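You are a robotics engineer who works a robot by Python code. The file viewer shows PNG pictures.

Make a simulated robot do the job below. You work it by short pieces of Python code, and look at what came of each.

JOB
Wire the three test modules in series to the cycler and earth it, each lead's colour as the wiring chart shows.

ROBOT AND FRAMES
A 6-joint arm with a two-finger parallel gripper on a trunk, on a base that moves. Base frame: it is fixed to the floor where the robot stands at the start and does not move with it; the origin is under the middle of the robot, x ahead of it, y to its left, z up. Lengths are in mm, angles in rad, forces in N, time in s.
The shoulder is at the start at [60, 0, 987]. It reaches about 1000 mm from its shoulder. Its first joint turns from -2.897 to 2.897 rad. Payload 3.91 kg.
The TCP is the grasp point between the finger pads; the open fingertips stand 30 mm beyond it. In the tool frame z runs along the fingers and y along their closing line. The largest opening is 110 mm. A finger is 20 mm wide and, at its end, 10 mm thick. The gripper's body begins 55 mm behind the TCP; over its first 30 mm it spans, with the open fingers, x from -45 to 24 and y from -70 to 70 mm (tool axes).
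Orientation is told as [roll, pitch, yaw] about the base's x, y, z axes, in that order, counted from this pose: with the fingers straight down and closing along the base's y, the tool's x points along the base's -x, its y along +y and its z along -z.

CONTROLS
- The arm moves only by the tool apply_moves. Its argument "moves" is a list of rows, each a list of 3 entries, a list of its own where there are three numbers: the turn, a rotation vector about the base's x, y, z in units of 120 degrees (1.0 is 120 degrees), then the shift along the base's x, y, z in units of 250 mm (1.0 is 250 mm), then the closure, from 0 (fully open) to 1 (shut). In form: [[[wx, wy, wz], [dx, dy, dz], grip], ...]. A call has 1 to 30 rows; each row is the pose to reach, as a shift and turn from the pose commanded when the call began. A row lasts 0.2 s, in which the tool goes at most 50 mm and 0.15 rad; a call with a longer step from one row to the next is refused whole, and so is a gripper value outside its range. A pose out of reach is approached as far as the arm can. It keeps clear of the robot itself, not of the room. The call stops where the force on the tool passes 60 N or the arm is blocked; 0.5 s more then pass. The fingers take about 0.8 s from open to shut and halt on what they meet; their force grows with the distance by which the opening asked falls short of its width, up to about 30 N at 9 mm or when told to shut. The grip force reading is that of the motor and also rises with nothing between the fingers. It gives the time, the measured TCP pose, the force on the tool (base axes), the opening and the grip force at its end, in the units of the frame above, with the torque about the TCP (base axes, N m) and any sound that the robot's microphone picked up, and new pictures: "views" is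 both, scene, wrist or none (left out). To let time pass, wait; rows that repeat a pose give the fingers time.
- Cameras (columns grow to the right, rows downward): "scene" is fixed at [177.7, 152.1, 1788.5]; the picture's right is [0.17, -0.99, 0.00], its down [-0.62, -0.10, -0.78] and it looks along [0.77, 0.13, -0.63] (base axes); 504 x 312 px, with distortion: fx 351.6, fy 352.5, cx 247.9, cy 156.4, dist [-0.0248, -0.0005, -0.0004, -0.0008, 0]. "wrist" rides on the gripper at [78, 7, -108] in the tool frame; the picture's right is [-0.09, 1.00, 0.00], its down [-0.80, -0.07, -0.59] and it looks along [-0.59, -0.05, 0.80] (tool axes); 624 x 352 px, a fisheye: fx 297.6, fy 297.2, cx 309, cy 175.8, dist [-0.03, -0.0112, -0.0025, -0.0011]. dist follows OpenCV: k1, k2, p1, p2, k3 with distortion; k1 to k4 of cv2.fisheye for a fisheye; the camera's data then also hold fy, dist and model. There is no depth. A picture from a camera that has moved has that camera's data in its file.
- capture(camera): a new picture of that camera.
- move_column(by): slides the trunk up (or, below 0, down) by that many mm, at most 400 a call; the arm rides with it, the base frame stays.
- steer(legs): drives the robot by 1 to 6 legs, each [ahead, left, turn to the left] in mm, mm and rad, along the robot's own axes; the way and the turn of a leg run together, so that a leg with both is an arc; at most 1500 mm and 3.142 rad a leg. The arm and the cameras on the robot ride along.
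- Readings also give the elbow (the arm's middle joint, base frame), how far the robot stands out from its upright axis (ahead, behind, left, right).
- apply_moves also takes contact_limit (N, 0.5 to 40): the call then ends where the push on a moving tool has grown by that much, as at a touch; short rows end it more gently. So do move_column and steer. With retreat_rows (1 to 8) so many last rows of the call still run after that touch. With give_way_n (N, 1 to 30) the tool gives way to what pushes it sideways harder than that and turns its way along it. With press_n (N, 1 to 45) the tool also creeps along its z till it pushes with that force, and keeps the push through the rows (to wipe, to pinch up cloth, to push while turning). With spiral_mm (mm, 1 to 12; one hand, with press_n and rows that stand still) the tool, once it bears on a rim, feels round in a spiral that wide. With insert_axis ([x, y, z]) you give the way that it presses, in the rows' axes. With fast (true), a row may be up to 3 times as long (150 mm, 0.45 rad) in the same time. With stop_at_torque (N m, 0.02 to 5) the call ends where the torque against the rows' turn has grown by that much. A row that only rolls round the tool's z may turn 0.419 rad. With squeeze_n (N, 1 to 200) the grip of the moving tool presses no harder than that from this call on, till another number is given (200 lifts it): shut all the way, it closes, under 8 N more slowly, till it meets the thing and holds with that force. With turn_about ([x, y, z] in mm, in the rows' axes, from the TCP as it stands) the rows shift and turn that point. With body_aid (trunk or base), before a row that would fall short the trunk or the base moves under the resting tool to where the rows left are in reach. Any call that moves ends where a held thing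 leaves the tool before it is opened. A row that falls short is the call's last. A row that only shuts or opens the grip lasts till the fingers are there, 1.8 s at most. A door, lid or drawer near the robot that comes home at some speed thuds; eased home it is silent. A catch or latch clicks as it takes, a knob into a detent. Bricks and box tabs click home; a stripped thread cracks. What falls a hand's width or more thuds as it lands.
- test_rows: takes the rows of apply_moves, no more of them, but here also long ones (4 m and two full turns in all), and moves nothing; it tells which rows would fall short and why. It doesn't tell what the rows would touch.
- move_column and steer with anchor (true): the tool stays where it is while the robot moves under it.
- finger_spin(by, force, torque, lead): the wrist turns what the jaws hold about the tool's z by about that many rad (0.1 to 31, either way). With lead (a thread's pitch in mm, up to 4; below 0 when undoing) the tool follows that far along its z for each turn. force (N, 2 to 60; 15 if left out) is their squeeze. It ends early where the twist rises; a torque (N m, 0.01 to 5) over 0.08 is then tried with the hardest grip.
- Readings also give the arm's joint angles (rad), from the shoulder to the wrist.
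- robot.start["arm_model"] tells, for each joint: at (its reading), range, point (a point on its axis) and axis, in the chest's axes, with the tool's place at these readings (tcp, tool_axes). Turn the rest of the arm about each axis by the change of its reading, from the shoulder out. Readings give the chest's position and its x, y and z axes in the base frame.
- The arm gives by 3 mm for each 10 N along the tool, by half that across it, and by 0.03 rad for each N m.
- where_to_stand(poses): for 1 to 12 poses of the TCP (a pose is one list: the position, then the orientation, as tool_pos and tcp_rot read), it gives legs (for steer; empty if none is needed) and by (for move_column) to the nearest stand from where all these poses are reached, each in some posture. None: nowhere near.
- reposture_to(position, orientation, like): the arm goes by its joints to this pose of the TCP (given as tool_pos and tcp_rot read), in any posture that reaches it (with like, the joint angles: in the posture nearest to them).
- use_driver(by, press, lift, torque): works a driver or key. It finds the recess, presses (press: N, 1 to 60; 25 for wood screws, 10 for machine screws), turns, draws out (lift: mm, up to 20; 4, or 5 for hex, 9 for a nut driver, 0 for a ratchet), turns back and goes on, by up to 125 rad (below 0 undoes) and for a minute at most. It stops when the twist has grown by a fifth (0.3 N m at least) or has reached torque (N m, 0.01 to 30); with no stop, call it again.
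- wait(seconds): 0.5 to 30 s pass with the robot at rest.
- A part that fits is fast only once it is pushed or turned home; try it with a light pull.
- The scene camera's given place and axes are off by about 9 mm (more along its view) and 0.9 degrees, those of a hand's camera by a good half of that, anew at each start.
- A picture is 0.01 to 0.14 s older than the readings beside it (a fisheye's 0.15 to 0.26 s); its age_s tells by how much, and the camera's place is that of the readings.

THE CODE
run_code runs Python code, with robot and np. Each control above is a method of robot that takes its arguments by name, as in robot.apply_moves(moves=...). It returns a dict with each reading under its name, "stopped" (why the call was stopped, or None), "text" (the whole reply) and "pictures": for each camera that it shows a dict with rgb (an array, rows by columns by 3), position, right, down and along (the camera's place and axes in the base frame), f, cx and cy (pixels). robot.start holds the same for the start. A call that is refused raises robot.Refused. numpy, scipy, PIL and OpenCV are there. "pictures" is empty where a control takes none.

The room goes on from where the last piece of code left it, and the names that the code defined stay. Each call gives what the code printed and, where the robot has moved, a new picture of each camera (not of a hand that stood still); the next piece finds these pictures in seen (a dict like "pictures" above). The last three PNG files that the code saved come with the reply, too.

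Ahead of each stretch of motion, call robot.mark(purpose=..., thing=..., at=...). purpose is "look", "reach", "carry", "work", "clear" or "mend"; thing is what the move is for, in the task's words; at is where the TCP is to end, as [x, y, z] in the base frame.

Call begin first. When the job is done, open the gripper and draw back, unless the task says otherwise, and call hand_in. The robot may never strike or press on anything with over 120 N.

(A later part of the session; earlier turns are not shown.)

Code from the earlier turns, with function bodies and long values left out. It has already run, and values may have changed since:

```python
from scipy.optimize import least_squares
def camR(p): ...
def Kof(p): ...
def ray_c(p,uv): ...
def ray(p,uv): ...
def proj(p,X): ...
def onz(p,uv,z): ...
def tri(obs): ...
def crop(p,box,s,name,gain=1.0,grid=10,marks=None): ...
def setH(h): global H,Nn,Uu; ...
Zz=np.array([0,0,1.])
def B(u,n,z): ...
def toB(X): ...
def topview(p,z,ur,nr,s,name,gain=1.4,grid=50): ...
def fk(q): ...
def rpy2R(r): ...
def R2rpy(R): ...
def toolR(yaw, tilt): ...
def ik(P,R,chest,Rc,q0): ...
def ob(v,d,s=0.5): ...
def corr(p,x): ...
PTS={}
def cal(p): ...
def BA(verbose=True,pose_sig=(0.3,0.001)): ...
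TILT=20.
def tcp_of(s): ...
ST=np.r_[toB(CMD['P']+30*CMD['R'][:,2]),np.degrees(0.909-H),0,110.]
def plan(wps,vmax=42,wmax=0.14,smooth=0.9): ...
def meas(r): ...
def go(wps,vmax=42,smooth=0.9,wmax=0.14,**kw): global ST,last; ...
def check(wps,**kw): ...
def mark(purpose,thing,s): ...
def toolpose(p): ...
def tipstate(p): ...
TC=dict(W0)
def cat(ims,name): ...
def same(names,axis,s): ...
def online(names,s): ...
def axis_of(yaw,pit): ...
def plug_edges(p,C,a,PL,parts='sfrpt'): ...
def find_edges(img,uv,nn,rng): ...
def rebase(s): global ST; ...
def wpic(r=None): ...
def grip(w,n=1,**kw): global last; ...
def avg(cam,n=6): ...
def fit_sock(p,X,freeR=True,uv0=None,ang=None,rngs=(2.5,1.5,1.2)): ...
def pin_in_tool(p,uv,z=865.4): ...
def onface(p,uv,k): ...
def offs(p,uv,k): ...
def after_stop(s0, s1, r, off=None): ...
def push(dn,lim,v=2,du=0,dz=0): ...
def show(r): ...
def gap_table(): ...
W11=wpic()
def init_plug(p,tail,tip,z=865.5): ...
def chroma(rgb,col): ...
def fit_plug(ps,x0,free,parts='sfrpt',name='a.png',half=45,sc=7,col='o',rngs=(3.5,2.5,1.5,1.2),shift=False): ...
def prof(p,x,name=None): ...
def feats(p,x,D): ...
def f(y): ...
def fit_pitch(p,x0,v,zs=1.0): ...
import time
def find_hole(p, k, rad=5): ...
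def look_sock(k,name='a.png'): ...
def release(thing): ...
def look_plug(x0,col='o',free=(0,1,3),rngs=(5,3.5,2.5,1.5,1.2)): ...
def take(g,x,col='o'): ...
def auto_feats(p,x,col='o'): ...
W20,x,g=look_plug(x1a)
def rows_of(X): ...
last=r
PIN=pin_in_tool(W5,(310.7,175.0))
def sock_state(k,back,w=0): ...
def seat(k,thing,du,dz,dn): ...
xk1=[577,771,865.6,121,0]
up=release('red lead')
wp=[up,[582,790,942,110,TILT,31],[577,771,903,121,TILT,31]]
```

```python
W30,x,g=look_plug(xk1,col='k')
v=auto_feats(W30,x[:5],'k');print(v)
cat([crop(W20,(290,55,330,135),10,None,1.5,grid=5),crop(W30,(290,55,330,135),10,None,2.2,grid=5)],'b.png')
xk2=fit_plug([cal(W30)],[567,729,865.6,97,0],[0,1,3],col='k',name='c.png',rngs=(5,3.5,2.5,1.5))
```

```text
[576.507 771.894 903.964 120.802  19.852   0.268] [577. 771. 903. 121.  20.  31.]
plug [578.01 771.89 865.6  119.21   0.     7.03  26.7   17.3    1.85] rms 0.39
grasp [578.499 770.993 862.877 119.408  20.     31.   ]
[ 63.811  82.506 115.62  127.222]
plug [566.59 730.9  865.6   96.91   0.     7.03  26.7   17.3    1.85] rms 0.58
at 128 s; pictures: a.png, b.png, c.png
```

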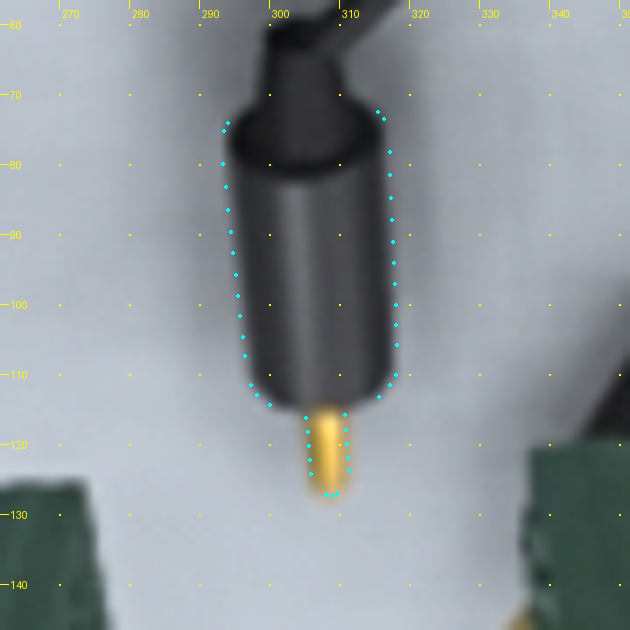

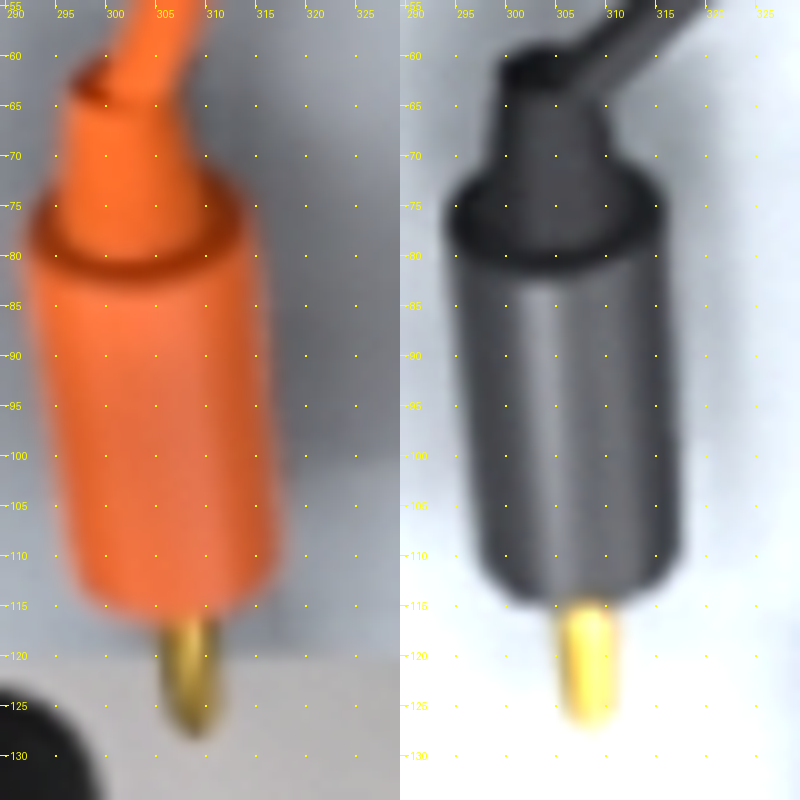

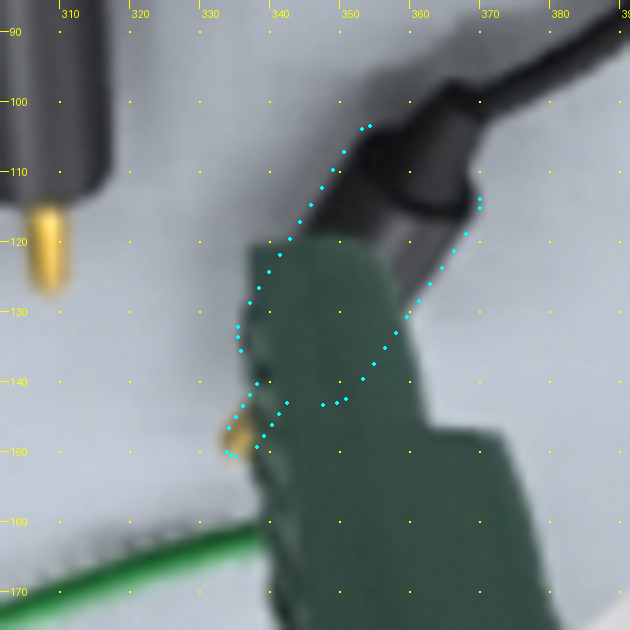

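```python
xp=fit_pitch(cal(W30),x[:5],v-[.0,.2,-.1,-.5])
g[2]=863.2;W31=take(g,x,'k')
```

```text
[578.121 771.952 865.476 119.21   -0.272] [ 0.424 -0.986  1.267 -0.69  -0.124]
t 129.6 tip [579.4 771.5 864.9 119.4  19.9   0.4] F [ 0.6 -0.1 -0.2] w 31.6 0.1 q [-0.115, 0.552, 0.0, 1.745, 0.377, 1.019, -2.185] stop None []
[577.834 771.778 863.764 119.357  19.858   0.348]
plug [576.4  772.02 865.6  118.59   0.     7.03  26.7   17.3    1.85] rms 0.38
rel [-1.436  0.239  1.836]
t 130.4 tip [580.  770.7 864.4 119.3  20.2   0.1] F [ 0.7 -0.6  1.8] w 12.4 29.7 q [-0.11, 0.552, 0.0, 1.747, 0.384, 1.018, -2.196] stop None ['mean force: [-0.35, -0.82, 1.18]']
at 130 s; pictures: scene, wrist, a.png
```

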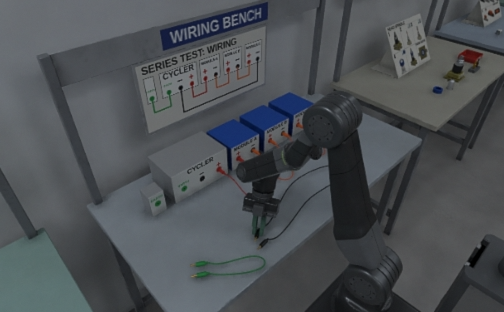

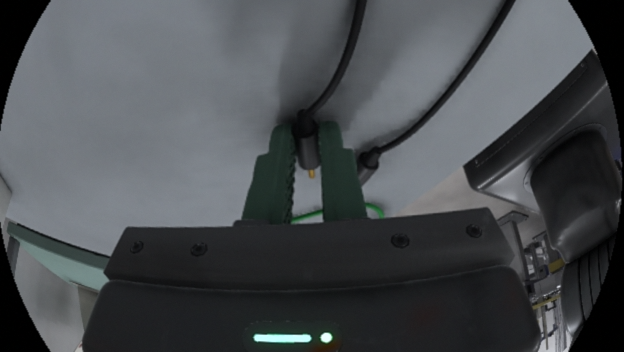

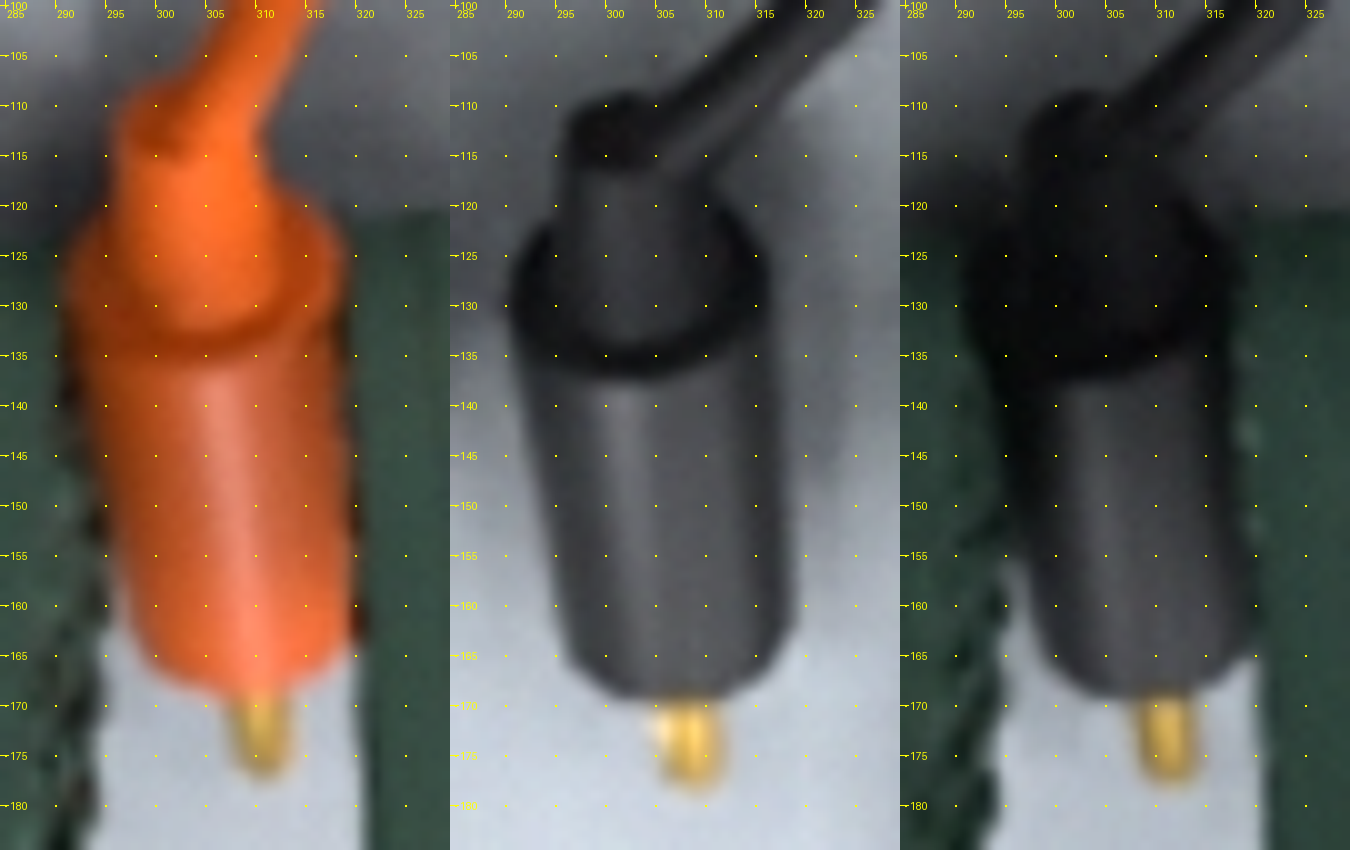

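```python
X=np.array([sock_state('Cm',21),sock_state('Cm',-12)])
print(robot.test_rows(moves=rows_of(X))['text'])
ch=np.array(last['chest position']);Rc=np.array(last['chest axes']).T
for du in(0,60,100,130):
    out=[]
    for s,q0 in((sock_state('Cm',-12),[.6,1.1,0,.5,.2,1.3,-.6]),(sock_state('E0',-12),[-.5,1,0,.9,-.2,1,.6]),(np.array([350,772,863,60,20,0]),[-.8,.6,0,1.6,.1,.5,-.3])):
        q,e=ik(*tcp_of(s),ch+du*Uu,Rc,q0);out.append((q.round(2),round(e,1)))
    print(du,*out)
```

```text
would fall short: row 1, 2 (row 1: joint 3 at its end (1 is at the shoulder); short by 14.0 mm and 0.035 rad; no clear posture reaches the last pose from here; it does with the base 71.0 mm ahead and -71.0 to the left; it does with the tool turned by [0.07, -0.506, -0.122] rad about the base axes; with body_aid the robot looks for a place from which the rows are in reach)
0 (array([ 0.7 ,  1.52,  0.  , -0.29,  0.22,  1.6 , -0.63]), np.float64(19.5)) (array([-0.48,  0.92,  0.  ,  1.01, -0.21,  0.91,  0.61]), np.float64(0.0)) (array([-0.74,  0.54,  0.  ,  1.81,  0.22,  0.47, -0.48]), np.float64(0.0))
60 (array([ 0.64,  1.32,  0.  ,  0.12,  0.2 ,  1.42, -0.62]), np.float64(0.0)) (array([-0.56,  0.98,  0.  ,  0.9 , -0.23,  0.98,  0.68]), np.float64(0.0)) (array([-0.84,  0.6 ,  0.  ,  1.72,  0.14,  0.49, -0.31]), np.float64(0.0))
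100 (array([ 0.6 ,  1.21,  0.  ,  0.36,  0.2 ,  1.28, -0.6 ]), np.float64(0.0)) (array([-0.61,  1.03,  0.  ,  0.8 , -0.24,  1.04,  0.72]), np.float64(0.0)) (array([-0.9 ,  0.64,  0.  ,  1.64,  0.09,  0.51, -0.21]), np.float64(0.0))
130 (array([ 0.56,  1.14,  0.  ,  0.49,  0.19,  1.21, -0.58]), np.float64(0.0)) (array([-0.65,  1.07,  0.  ,  0.72, -0.24,  1.09,  0.75]), np.float64(0.0)) (array([-0.94,  0.68,  0.  ,  1.58,  0.06,  0.54, -0.14]), np.float64(0.0))
at 130 s; pictures: scene, wrist
```

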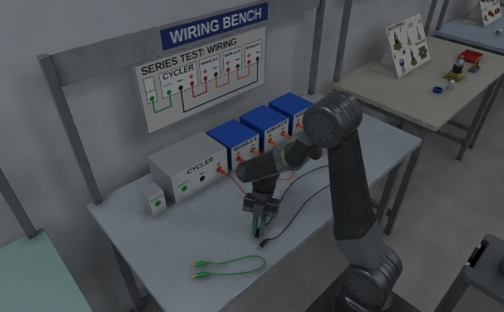

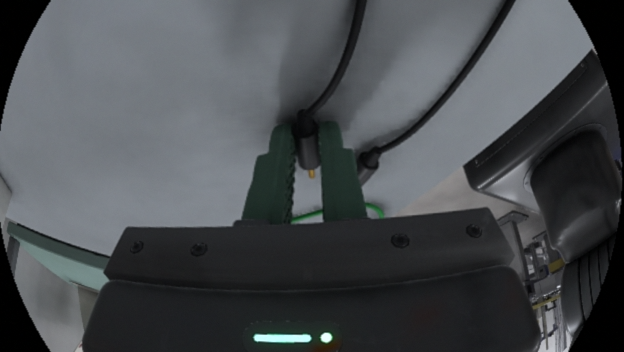

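```python
mark('carry','black lead',sock_state('Cm',0))
r=go([[582,773,898,117,TILT,0],[700,810,1060,65,TILT,0]],vmax=[22,36],wmax=0.145)
c0=np.array(r['chest position']);A0=np.array(r['chest axes'])
r=robot.steer(legs=[[-2,-130,0]]);last=r;show(r)
time.sleep(.2);p=wpic();print(tipstate(p),toB(np.array(r['chest position'])-c0),toB(r['chest position']),A0[0],r['chest axes'][0])
```

```text
t 133.6 tip [ 699.9  809.  1060.1   65.2   19.9   -0.2] F [-0.7 -0.3 -0.7] w 12.4 30.3 q [0.202, 0.229, 0.0, 1.522, 0.351, 1.316, -1.405] stop None []
t 135.1 tip [ 830.1  809.1 1060.4   65.    20.1    0.2] F [-0.9  0.3 -0.1] w 12.4 30.0 q [0.202, 0.234, 0.0, 1.517, 0.351, 1.323, -1.403] stop None []
[ 827.283  811.288 1060.909   65.13    19.969    0.179] [128.795  -0.797   0.4  ] [768.835 342.97  987.8  ] [ 0.615  0.789 -0.001] [0.6145, 0.7889, -0.0005]
at 135 s; pictures: scene, wrist
```

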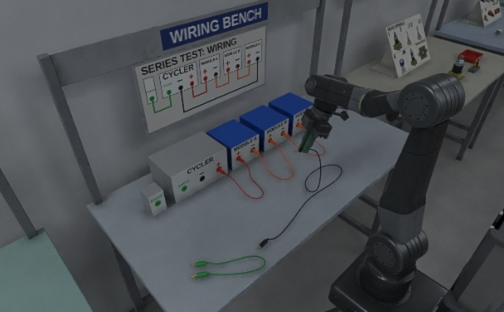

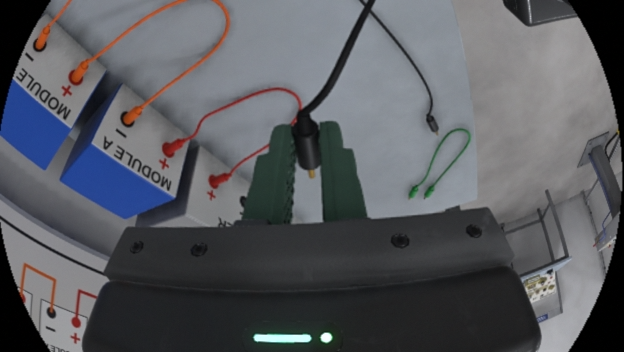

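```python
rebase(ST+[128.9,-0.2,0,0,0,0])
wp=[[1020,835,1230,30,TILT,0],[1235,915,1090,4,TILT,0],sock_state('Cm',60)+[0,0,14,0,0,0],sock_state('Cm',22)]
check(wp)
r=go(wp,vmax=[38,38,34,13],wmax=0.145)
```

```text
21 rows; qmin [ 0.21   0.23   0.     0.644  0.204  1.127 -1.394] qmax [ 0.728  1.066  0.     1.511  0.349  1.658 -0.626] err 0.0
every row is in reach
t 141.4 tip [1204.1 1034.6  906.8   -0.6   20.1    0.3] F [ 0.2 -0.4 -0.6] w 12.4 29.7 q [0.59, 1.056, 0.0, 0.654, 0.209, 1.141, -0.63] stop None []
at 141 s; pictures: scene, wrist
```

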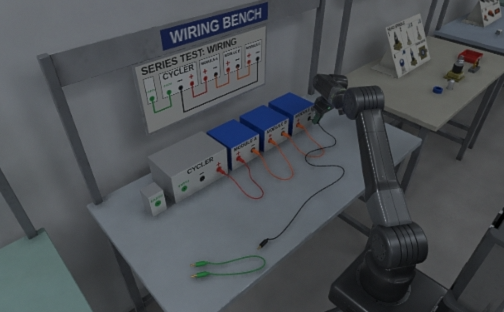

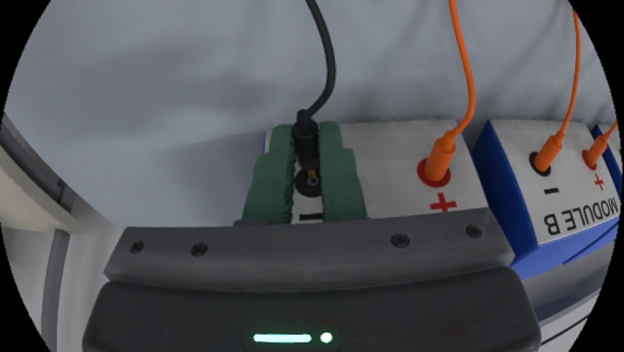

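```python
PIN0=PIN.copy()
def set_pin(uv):
    global PIN
    c=cal(TC);PIN=c['position']+ray(c,uv)[0]*np.linalg.norm(PIN0-c['position'])
set_pin((311.2,175.6))
W32,d=look_sock('Cm')
```

```text
[1203.779 1035.243  908.098   -0.496   20.01     0.235] [1203.629 1034.67   906.2     -0.5     20.       0.   ]
hole [312.915 179.809] 17.9 offset [-0.6    6.515 -1.053]
at 141 s; pictures: a.png
```

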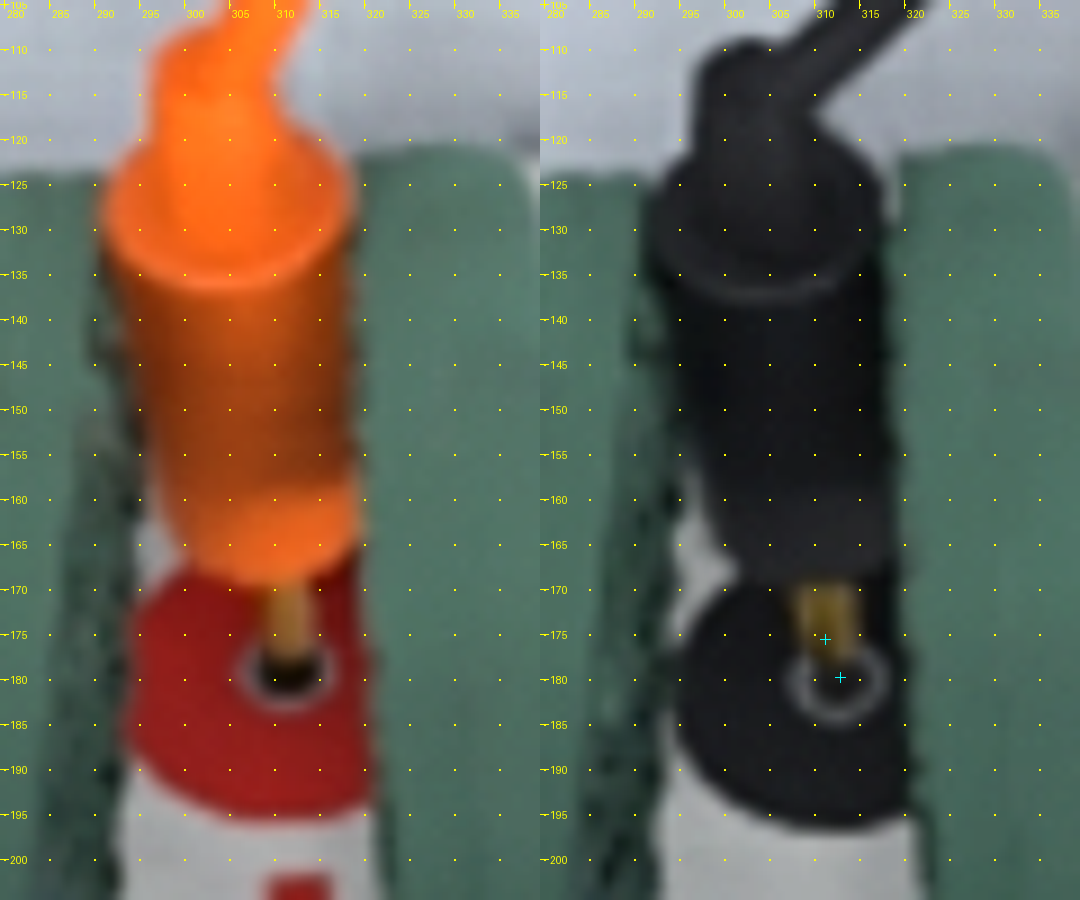

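```python
print(seat('Cm','black lead',-0.6,-0.8,21.7))
Sx=avg('scene',3);topview(cal(Sx),865,(180,1350),(620,1200),1.3,'b.png',grid=50)
```

```text
t 143.4 tip [1204.4 1055.4  906.6   -0.7   18.9    0.7] F [ -5.4 -28.1   2.2] w 12.4 30.4 q [0.569, 1.129, 0.0, 0.508, 0.19, 1.232, -0.59] stop None ['heard: snap']
t 144.4 tip [1204.4 1054.2  906.7   -0.6   20.1    0.2] F [1.8 3.2 0.5] w 12.4 29.8 q [0.574, 1.101, 0.0, 0.564, 0.199, 1.178, -0.6] stop None []
True
at 144 s; pictures: scene, wrist, a.png, b.png
```

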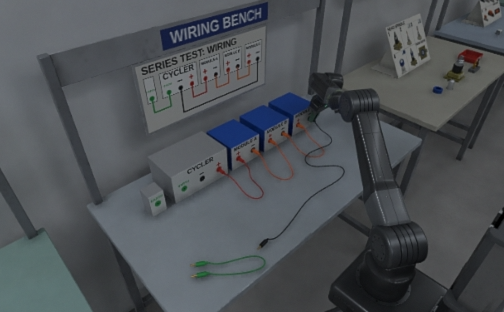

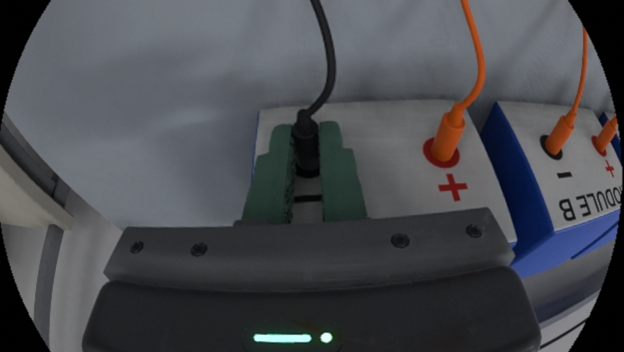

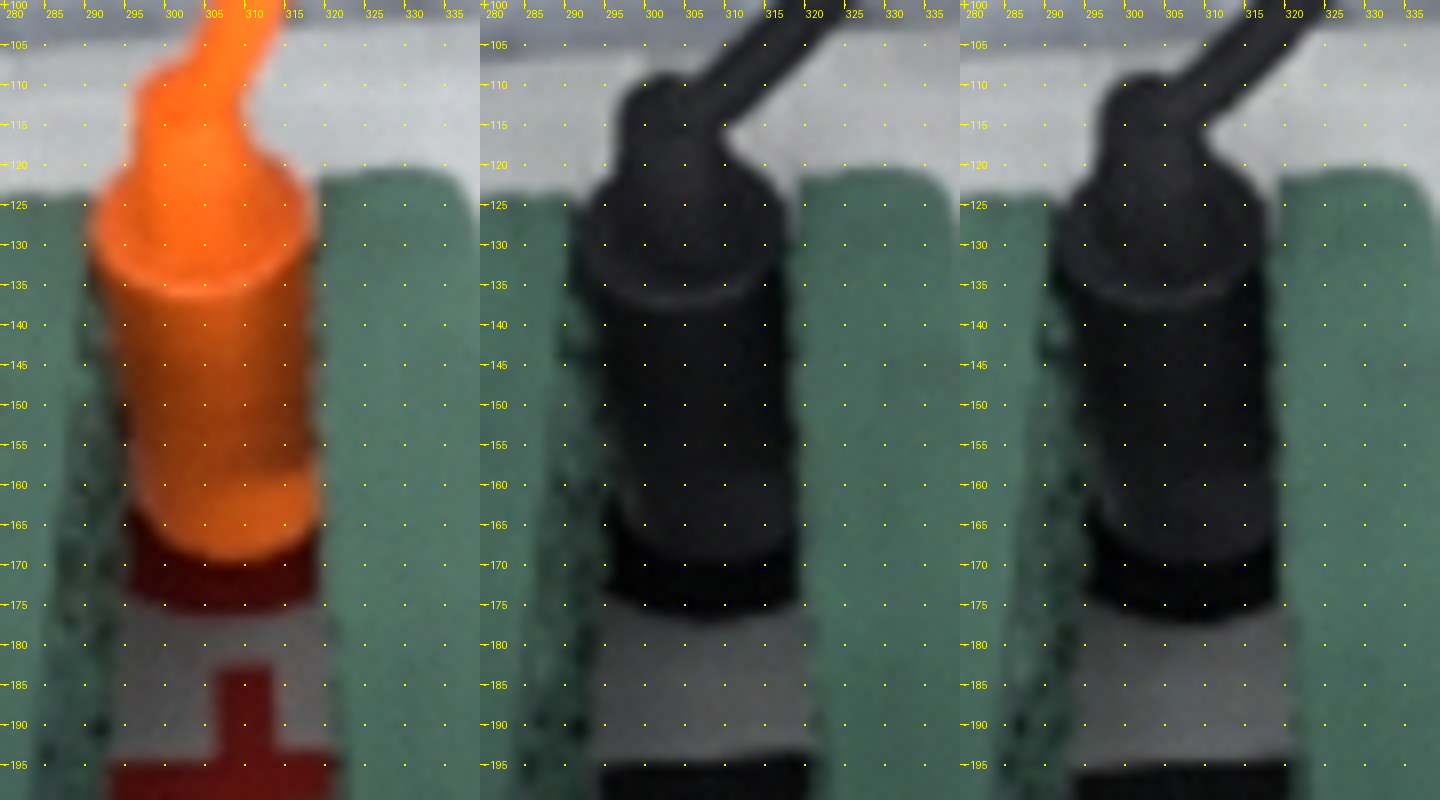

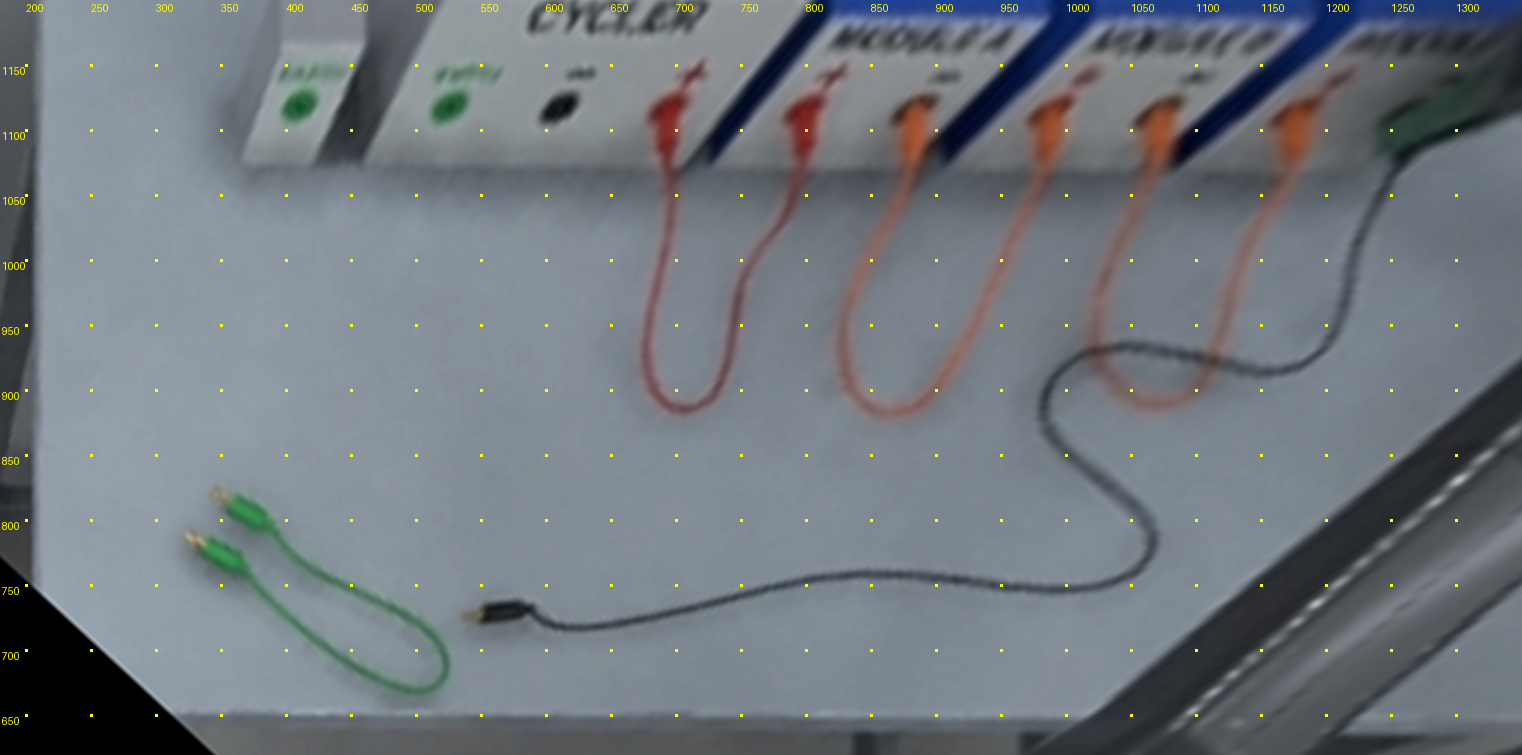

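```python
xk2=[567,730,865.6,97,0]
up=release('black lead')
wp=[up,[595,745,945,92,TILT,31],[567,730,903,97,TILT,31]]
check(wp)
mark('reach','black lead',[567,730,863.4,97,TILT,31])
r=go(wp,vmax=[25,46,22],wmax=0.145)
```

```text
t 146.2 tip [1204.4 1053.8  907.2   -0.6   20.3    0.2] F [ 0.4  0.5 -0.4] w 30.7 0.1 q [0.572, 1.101, 0.0, 0.562, 0.199, 1.18, -0.599] stop None ['mean force: [0.89, 0.68, -0.26]']
21 rows; qmin [-0.504  0.304  0.     0.574  0.196  0.829 -1.465] qmax [ 0.576  1.092  0.     1.842  0.441  1.202 -0.602] err 0.0
every row is in reach
t 151.7 tip [568.5 729.6 903.1  97.1  19.9   0.1] F [-0.   0.2  0.2] w 30.7 0.1 q [-0.499, 0.38, 0.0, 1.84, 0.438, 0.838, -1.468] stop None []
at 152 s; pictures: scene, wrist
```

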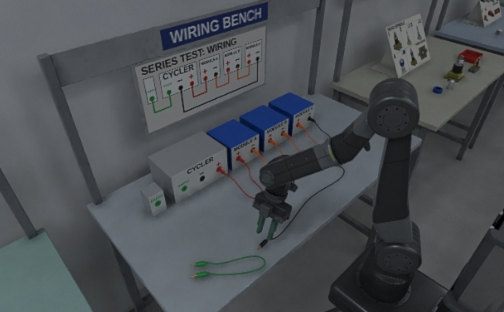

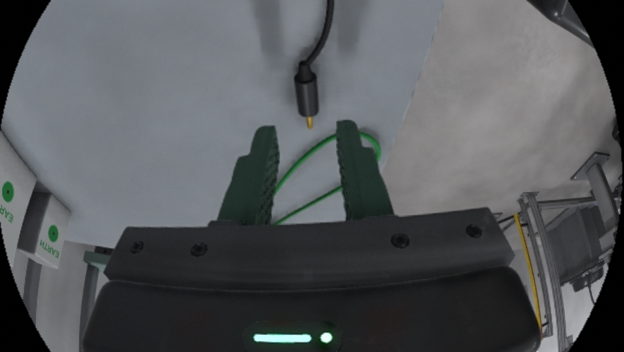

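```python
W33,x,g=look_plug(xk2,col='k')
v=auto_feats(W33,x[:5],'k');print(v);xp=fit_pitch(cal(W33),x[:5],v-[.0,.2,-.1,-.5])
cat([crop(p,(290,55,330,135),10,None,2.0,grid=5) for p in(W30,W33)],'b.png')
```

```text
[567.122 730.064 905.335  97.067  19.834   0.217] [567. 730. 903.  97.  20.  31.]
plug [566.31 729.28 865.6   96.72   0.     7.03  26.7   17.3    1.85] rms 0.28
grasp [566.184 729.212 862.67   96.652  20.     31.   ]
[ 64.834  83.708 116.59  128.179]
[566.801 729.334 865.768  96.719   0.484] [ 1.064 -1.608  1.024 -0.499  0.168]
at 152 s; pictures: a.png, b.png
```

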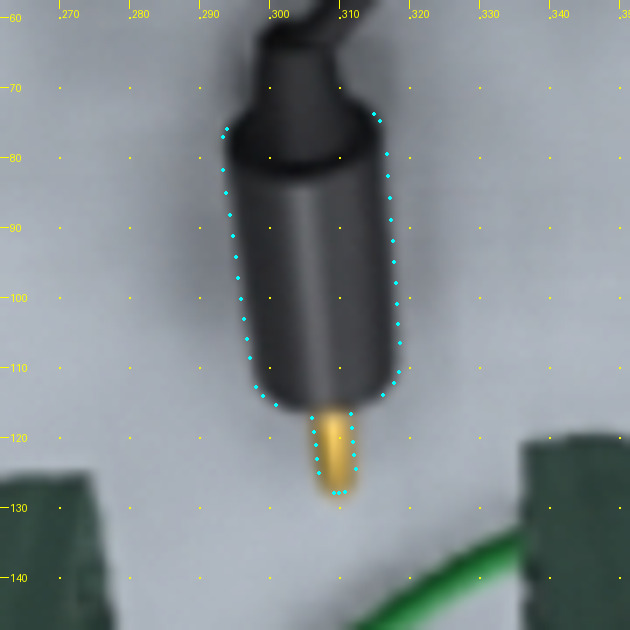

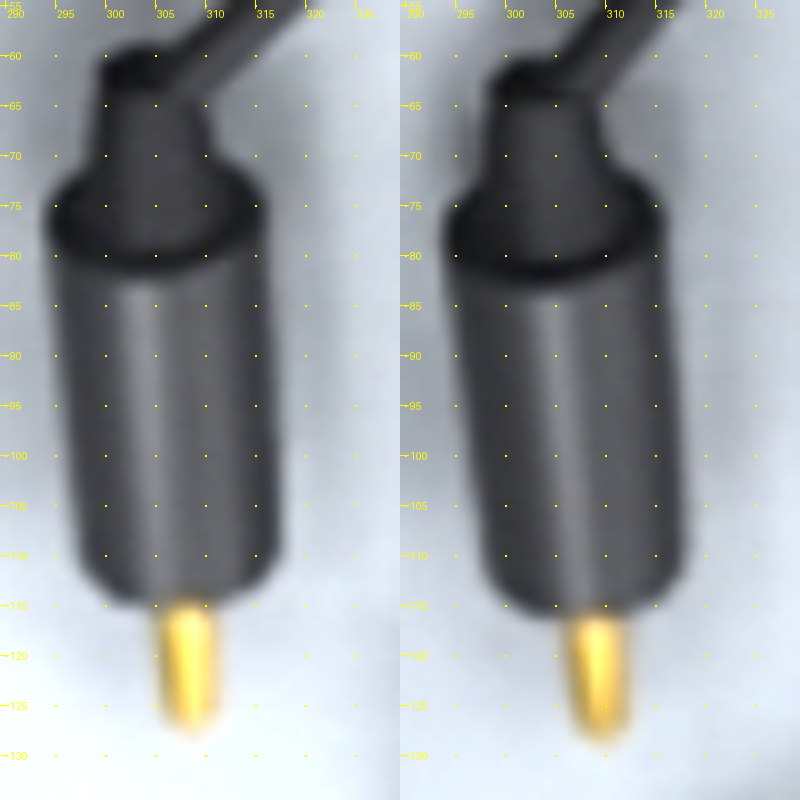

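```python
g[0]+=0.8;g[2]=863.2;W34=take(g,x,'k')
```

```text
t 153.0 tip [567.8 728.1 864.5  96.5  19.9   0.4] F [-0.1 -0.5 -0.2] w 30.7 0.0 q [-0.496, 0.468, 0.0, 1.871, 0.492, 0.731, -1.538] stop None []
[566.962 729.376 863.964  96.605  19.802   0.266]
plug [568.41 730.12 865.6   96.63   0.     7.03  26.7   17.3    1.85] rms 0.56
rel [1.444 0.744 1.636]
t 154.0 tip [567.6 729.  864.9  96.5  19.8   0.4] F [0.1 0.2 0.6] w 12.9 30.1 q [-0.496, 0.466, 0.0, 1.871, 0.49, 0.733, -1.536] stop None ['mean force: [-0.01, -0.16, -0.07]']
at 154 s; pictures: scene, wrist, a.png
```

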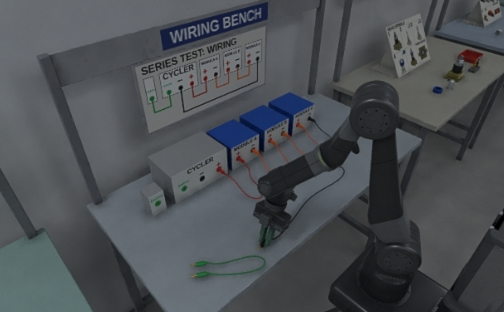

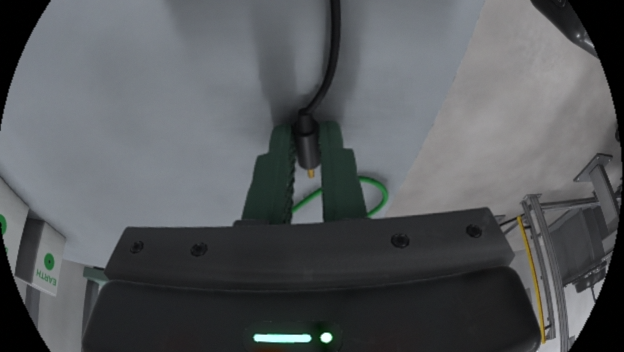

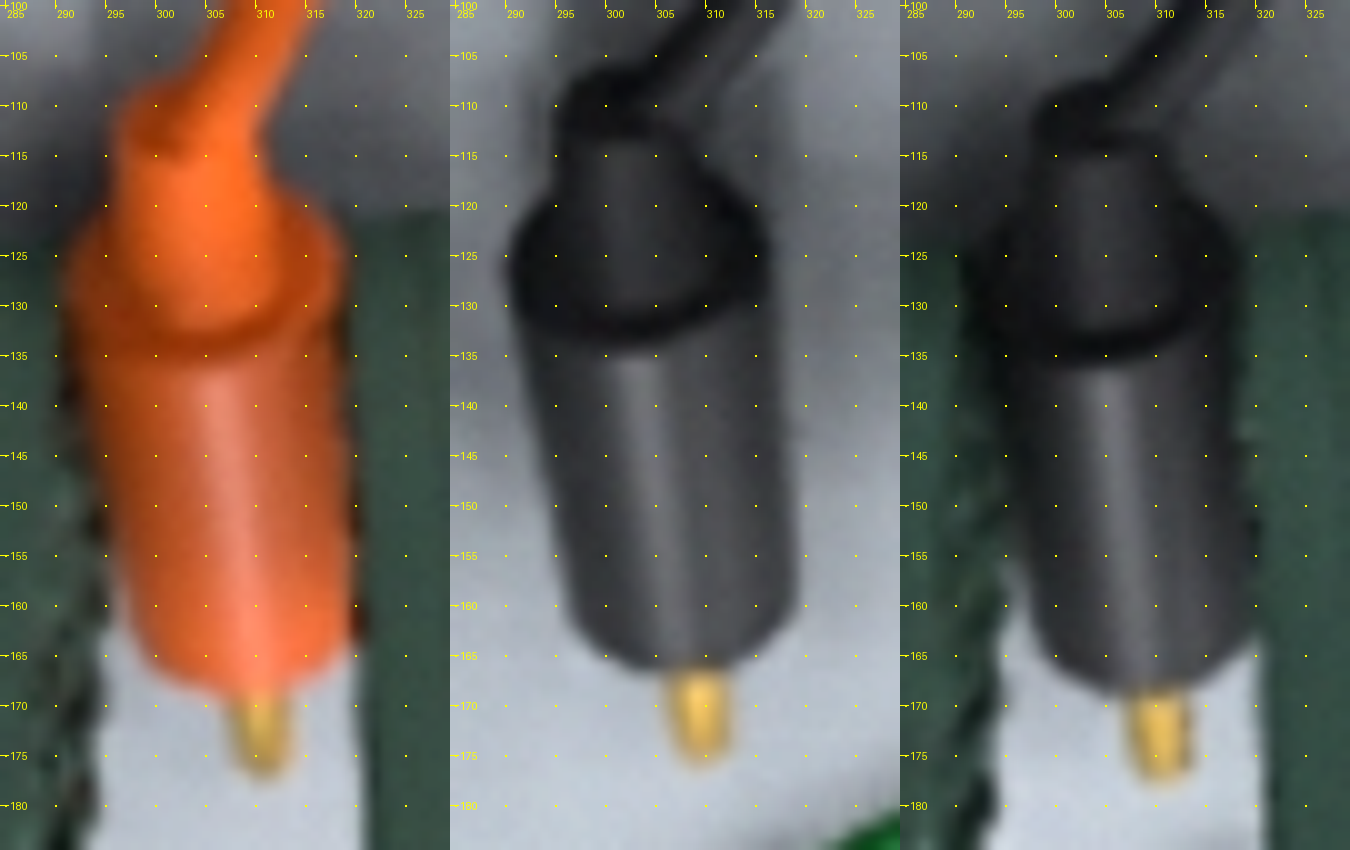

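```python
set_pin((310.7,175.4))
wp=[[565,735,898,94,TILT,0],[550,925,918,12,TILT,0],sock_state('Ym',50),sock_state('Ym',22)]
check(wp)
mark('carry','black lead',sock_state('Ym',0))
r=go(wp,vmax=[22,36,30,13],wmax=0.145)
```

```text
17 rows; qmin [-0.54   0.407  0.     1.229 -0.21   0.601 -1.528] qmax [-0.417  0.806  0.     1.869  0.491  0.798  0.565] err 0.0
every row is in reach
t 158.5 tip [ 583.7 1038.7  906.9   -0.4   20.3    0.2] F [-0.3  0.5 -1.3] w 12.8 29.5 q [-0.417, 0.799, 0.0, 1.236, -0.204, 0.791, 0.555] stop None []
at 158 s; pictures: scene, wrist
```

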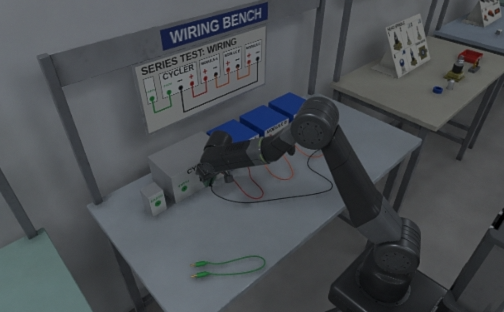

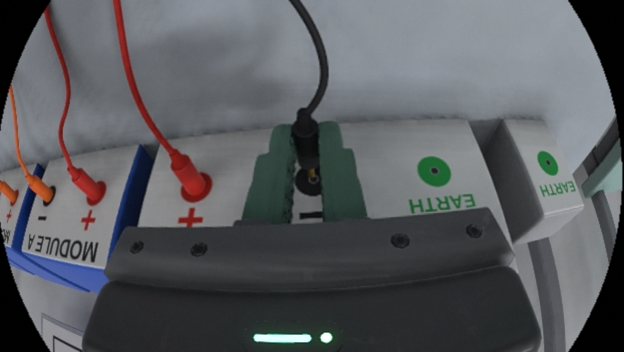

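```python
W35,d=look_sock('Ym')
```

```text
[ 583.617 1040.395  907.947   -0.317   20.263    0.091] [ 584.377 1038.803  906.2     -0.5     20.       0.   ]
hole [313.16  178.234] 19.8 offset [-1.156  5.596 -1.429]
at 158 s; pictures: a.png
```

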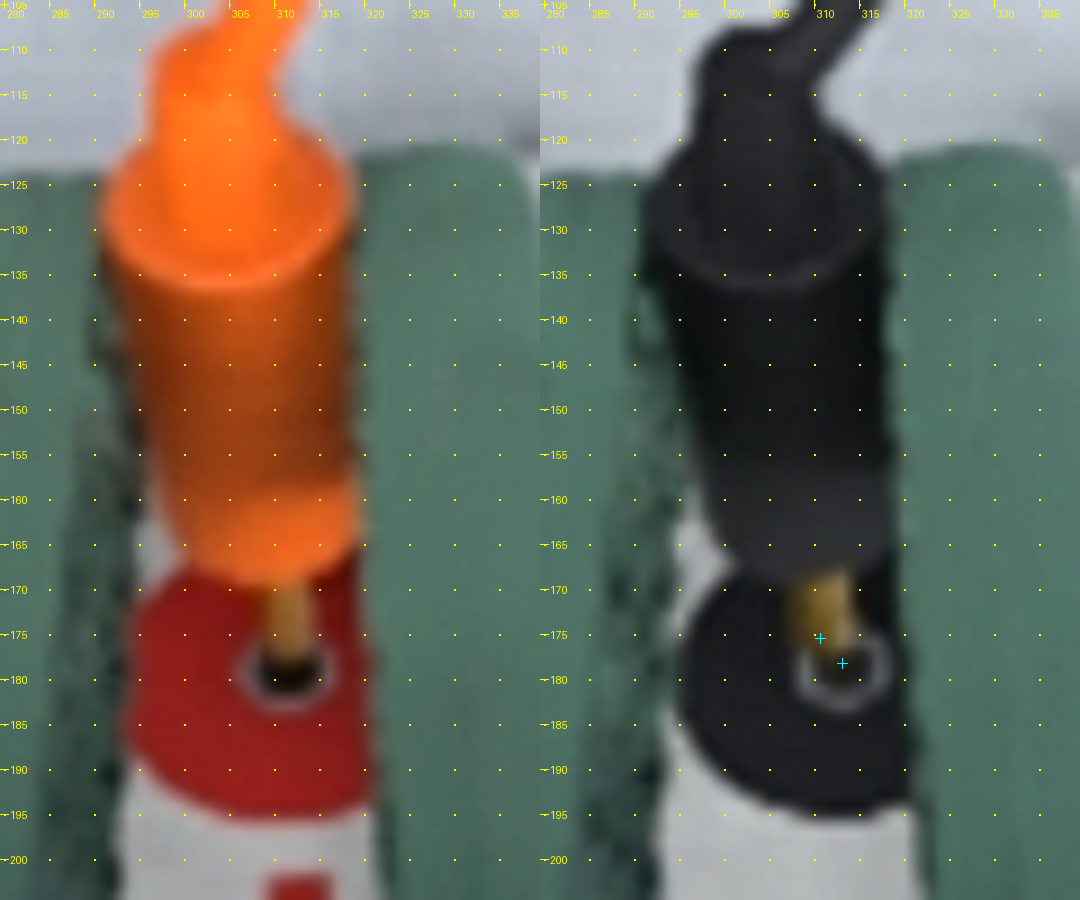

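```python
def refine(p,k,others):
    q=cal(p);uv=[find_hole(p,k)[0]]+[fit_sock(q,PTS[o])[0] for o in others];X=np.array([PTS[n] for n in [k]+others])
    s=least_squares(lambda t:np.r_[((proj(q,X+B(*t[:3])+np.outer((X-X[0])@Uu,Nn*t[3]+Zz*t[4]))-uv)/0.3).ravel(),t[:3]/1.2,t[3:]/0.002],np.zeros(5))
    P,R=toolpose(p);d=toB(X[0]+B(*s.x[:3])-(P+R@PIN));print('refined',d,s.x,s.fun[:-5]);return d
d2=refine(W35,'Ym',['E1','E0'])
if np.abs(d2-d).max()<1.2: print(seat('Ym','black lead',d[0],d2[2]-0.1,d2[1]+15.5))
```

```text
refined [-1.082  6.093 -1.602] [-0.949  0.497  0.215 -0.001 -0.001] [-0.101  0.689 -0.079 -0.752  0.093 -0.031]
t 160.5 tip [ 584.2 1043.6  904.3   -0.4   17.4   -0.2] F [-1.  -8.7  3.5] w 12.8 29.7 q [-0.41, 0.831, 0.0, 1.168, -0.168, 0.873, 0.518] stop stopped in row 8: the force on the tool changed by as much a []
False
at 161 s; pictures: scene, wrist, a.png
```

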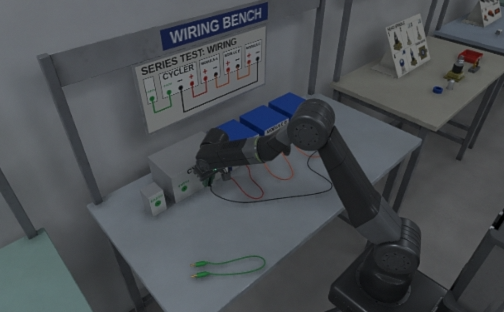

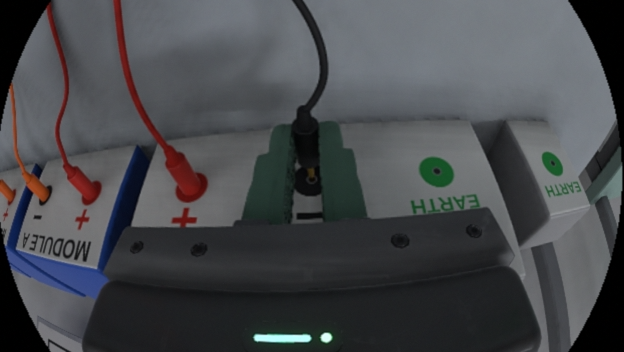

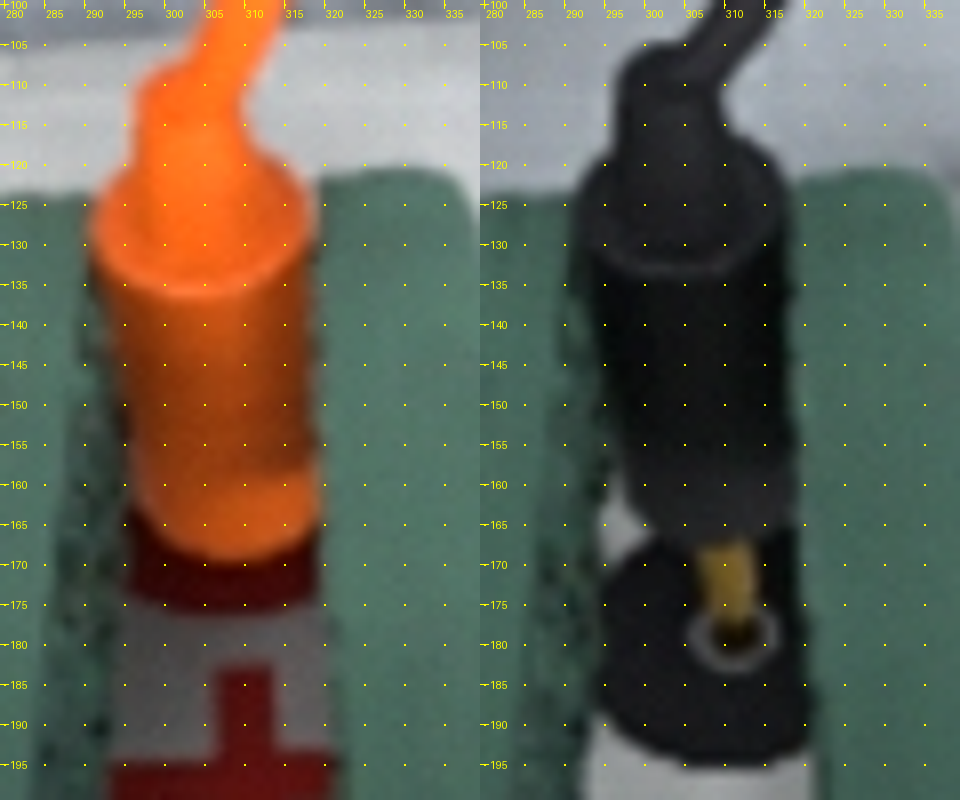

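```python
print(last['text']);print(ST)
W36=avg('wrist',8);print(tipstate(W36))
def gam(p): 
    q=dict(p);q['rgb']=np.clip(255*(p['rgb']/110.)**0.8,0,255).astype(np.uint8);return q
cat([crop(gam(p),(285,98,330,190),10,None,1.0,grid=5) for p in(W34,W35,W36)],'a.png')
```

```text
time: 160.5
tool_pos: [1101.1, 446.1, 932.9]
tcp_rot: [-0.003, -0.304, 0.892]
ft_force: [-6.2, -6.2, 3.5]
moment: [-0.06, 0.07, 0.01]
width: 12.8
gripper_force: 29.7
joint angles: [-0.41, 0.831, 0.0, 1.168, -0.168, 0.873, 0.518]
elbow: [922.2, 110.9, 1314.2]
joints allow a turn about the tool's z of: [2.443, -3.491]
trunk travel left (down, up): [-402.0, 138.0]
robot x, y, heading: [813.1, -212.9, 0.911]
stands out: [719.0, 280.0, 292.0, 280.0]
chest position: [813.9, -208.3, 986.8]
chest axes: [[0.6148, 0.7887, -0.0002], [-0.7887, 0.6148, -0.0008], [-0.0005, 0.0007, 1.0]]
stopped in row 8: the force on the tool changed by as much as was asked; the commanded pose now lies on the row's line, as far along as the tool got
[ 583.221 1043.552  904.498   -0.5     20.       0.   ]
[ 583.683 1044.571  905.568   -0.319   17.502   -0.24 ]
at 161 s; pictures: a.png
```

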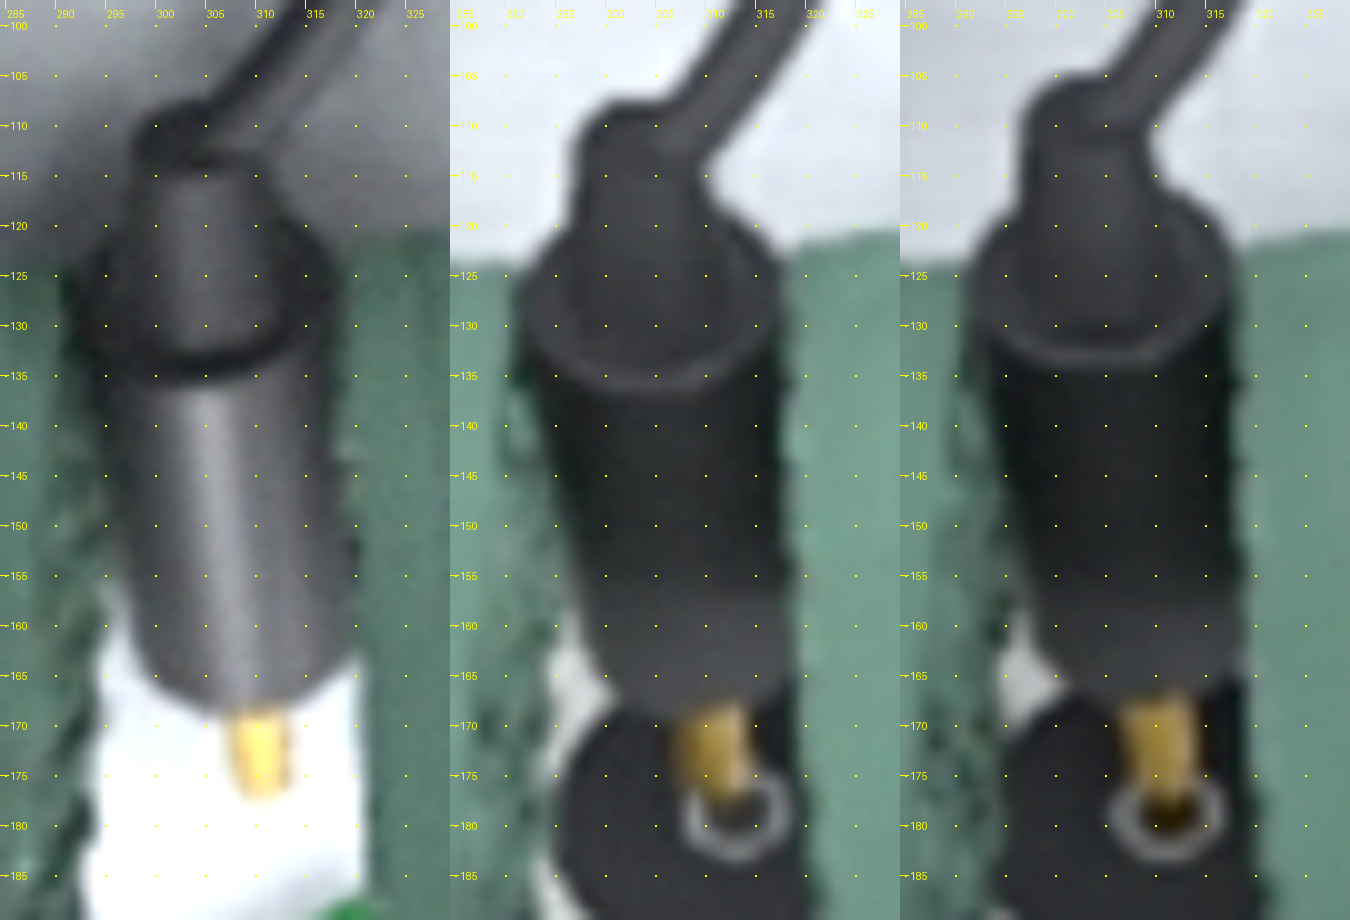

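```python
mark('mend','black lead',ST+[0,-5,1.5,0,0,0])
r=go([ST+[0,-5,0.3,0,0,0],ST+[0,-6,1.5,0,0,0]],vmax=3,smooth=0)
time.sleep(.4)
W37,d=look_sock('Ym')
cat([crop(gam(p),(285,98,330,190),10,None,1.0,grid=5) for p in(W35,W36,W37)],'a.png')
```

```text
t 162.2 tip [ 584.5 1037.4  905.3   -0.5   17.7   -0.3] F [-0.2 -0.5 -0.6] w 12.8 30.0 q [-0.414, 0.815, 0.0, 1.196, -0.175, 0.857, 0.531] stop None []
[ 584.99  1038.411  904.514   -0.328   17.715   -0.261] [ 583.221 1037.552  905.998   -0.5     20.       0.   ]
hole [312.99  182.245] 18.9 offset [-0.831  7.512  0.005]
at 162 s; pictures: scene, wrist, a.png
```

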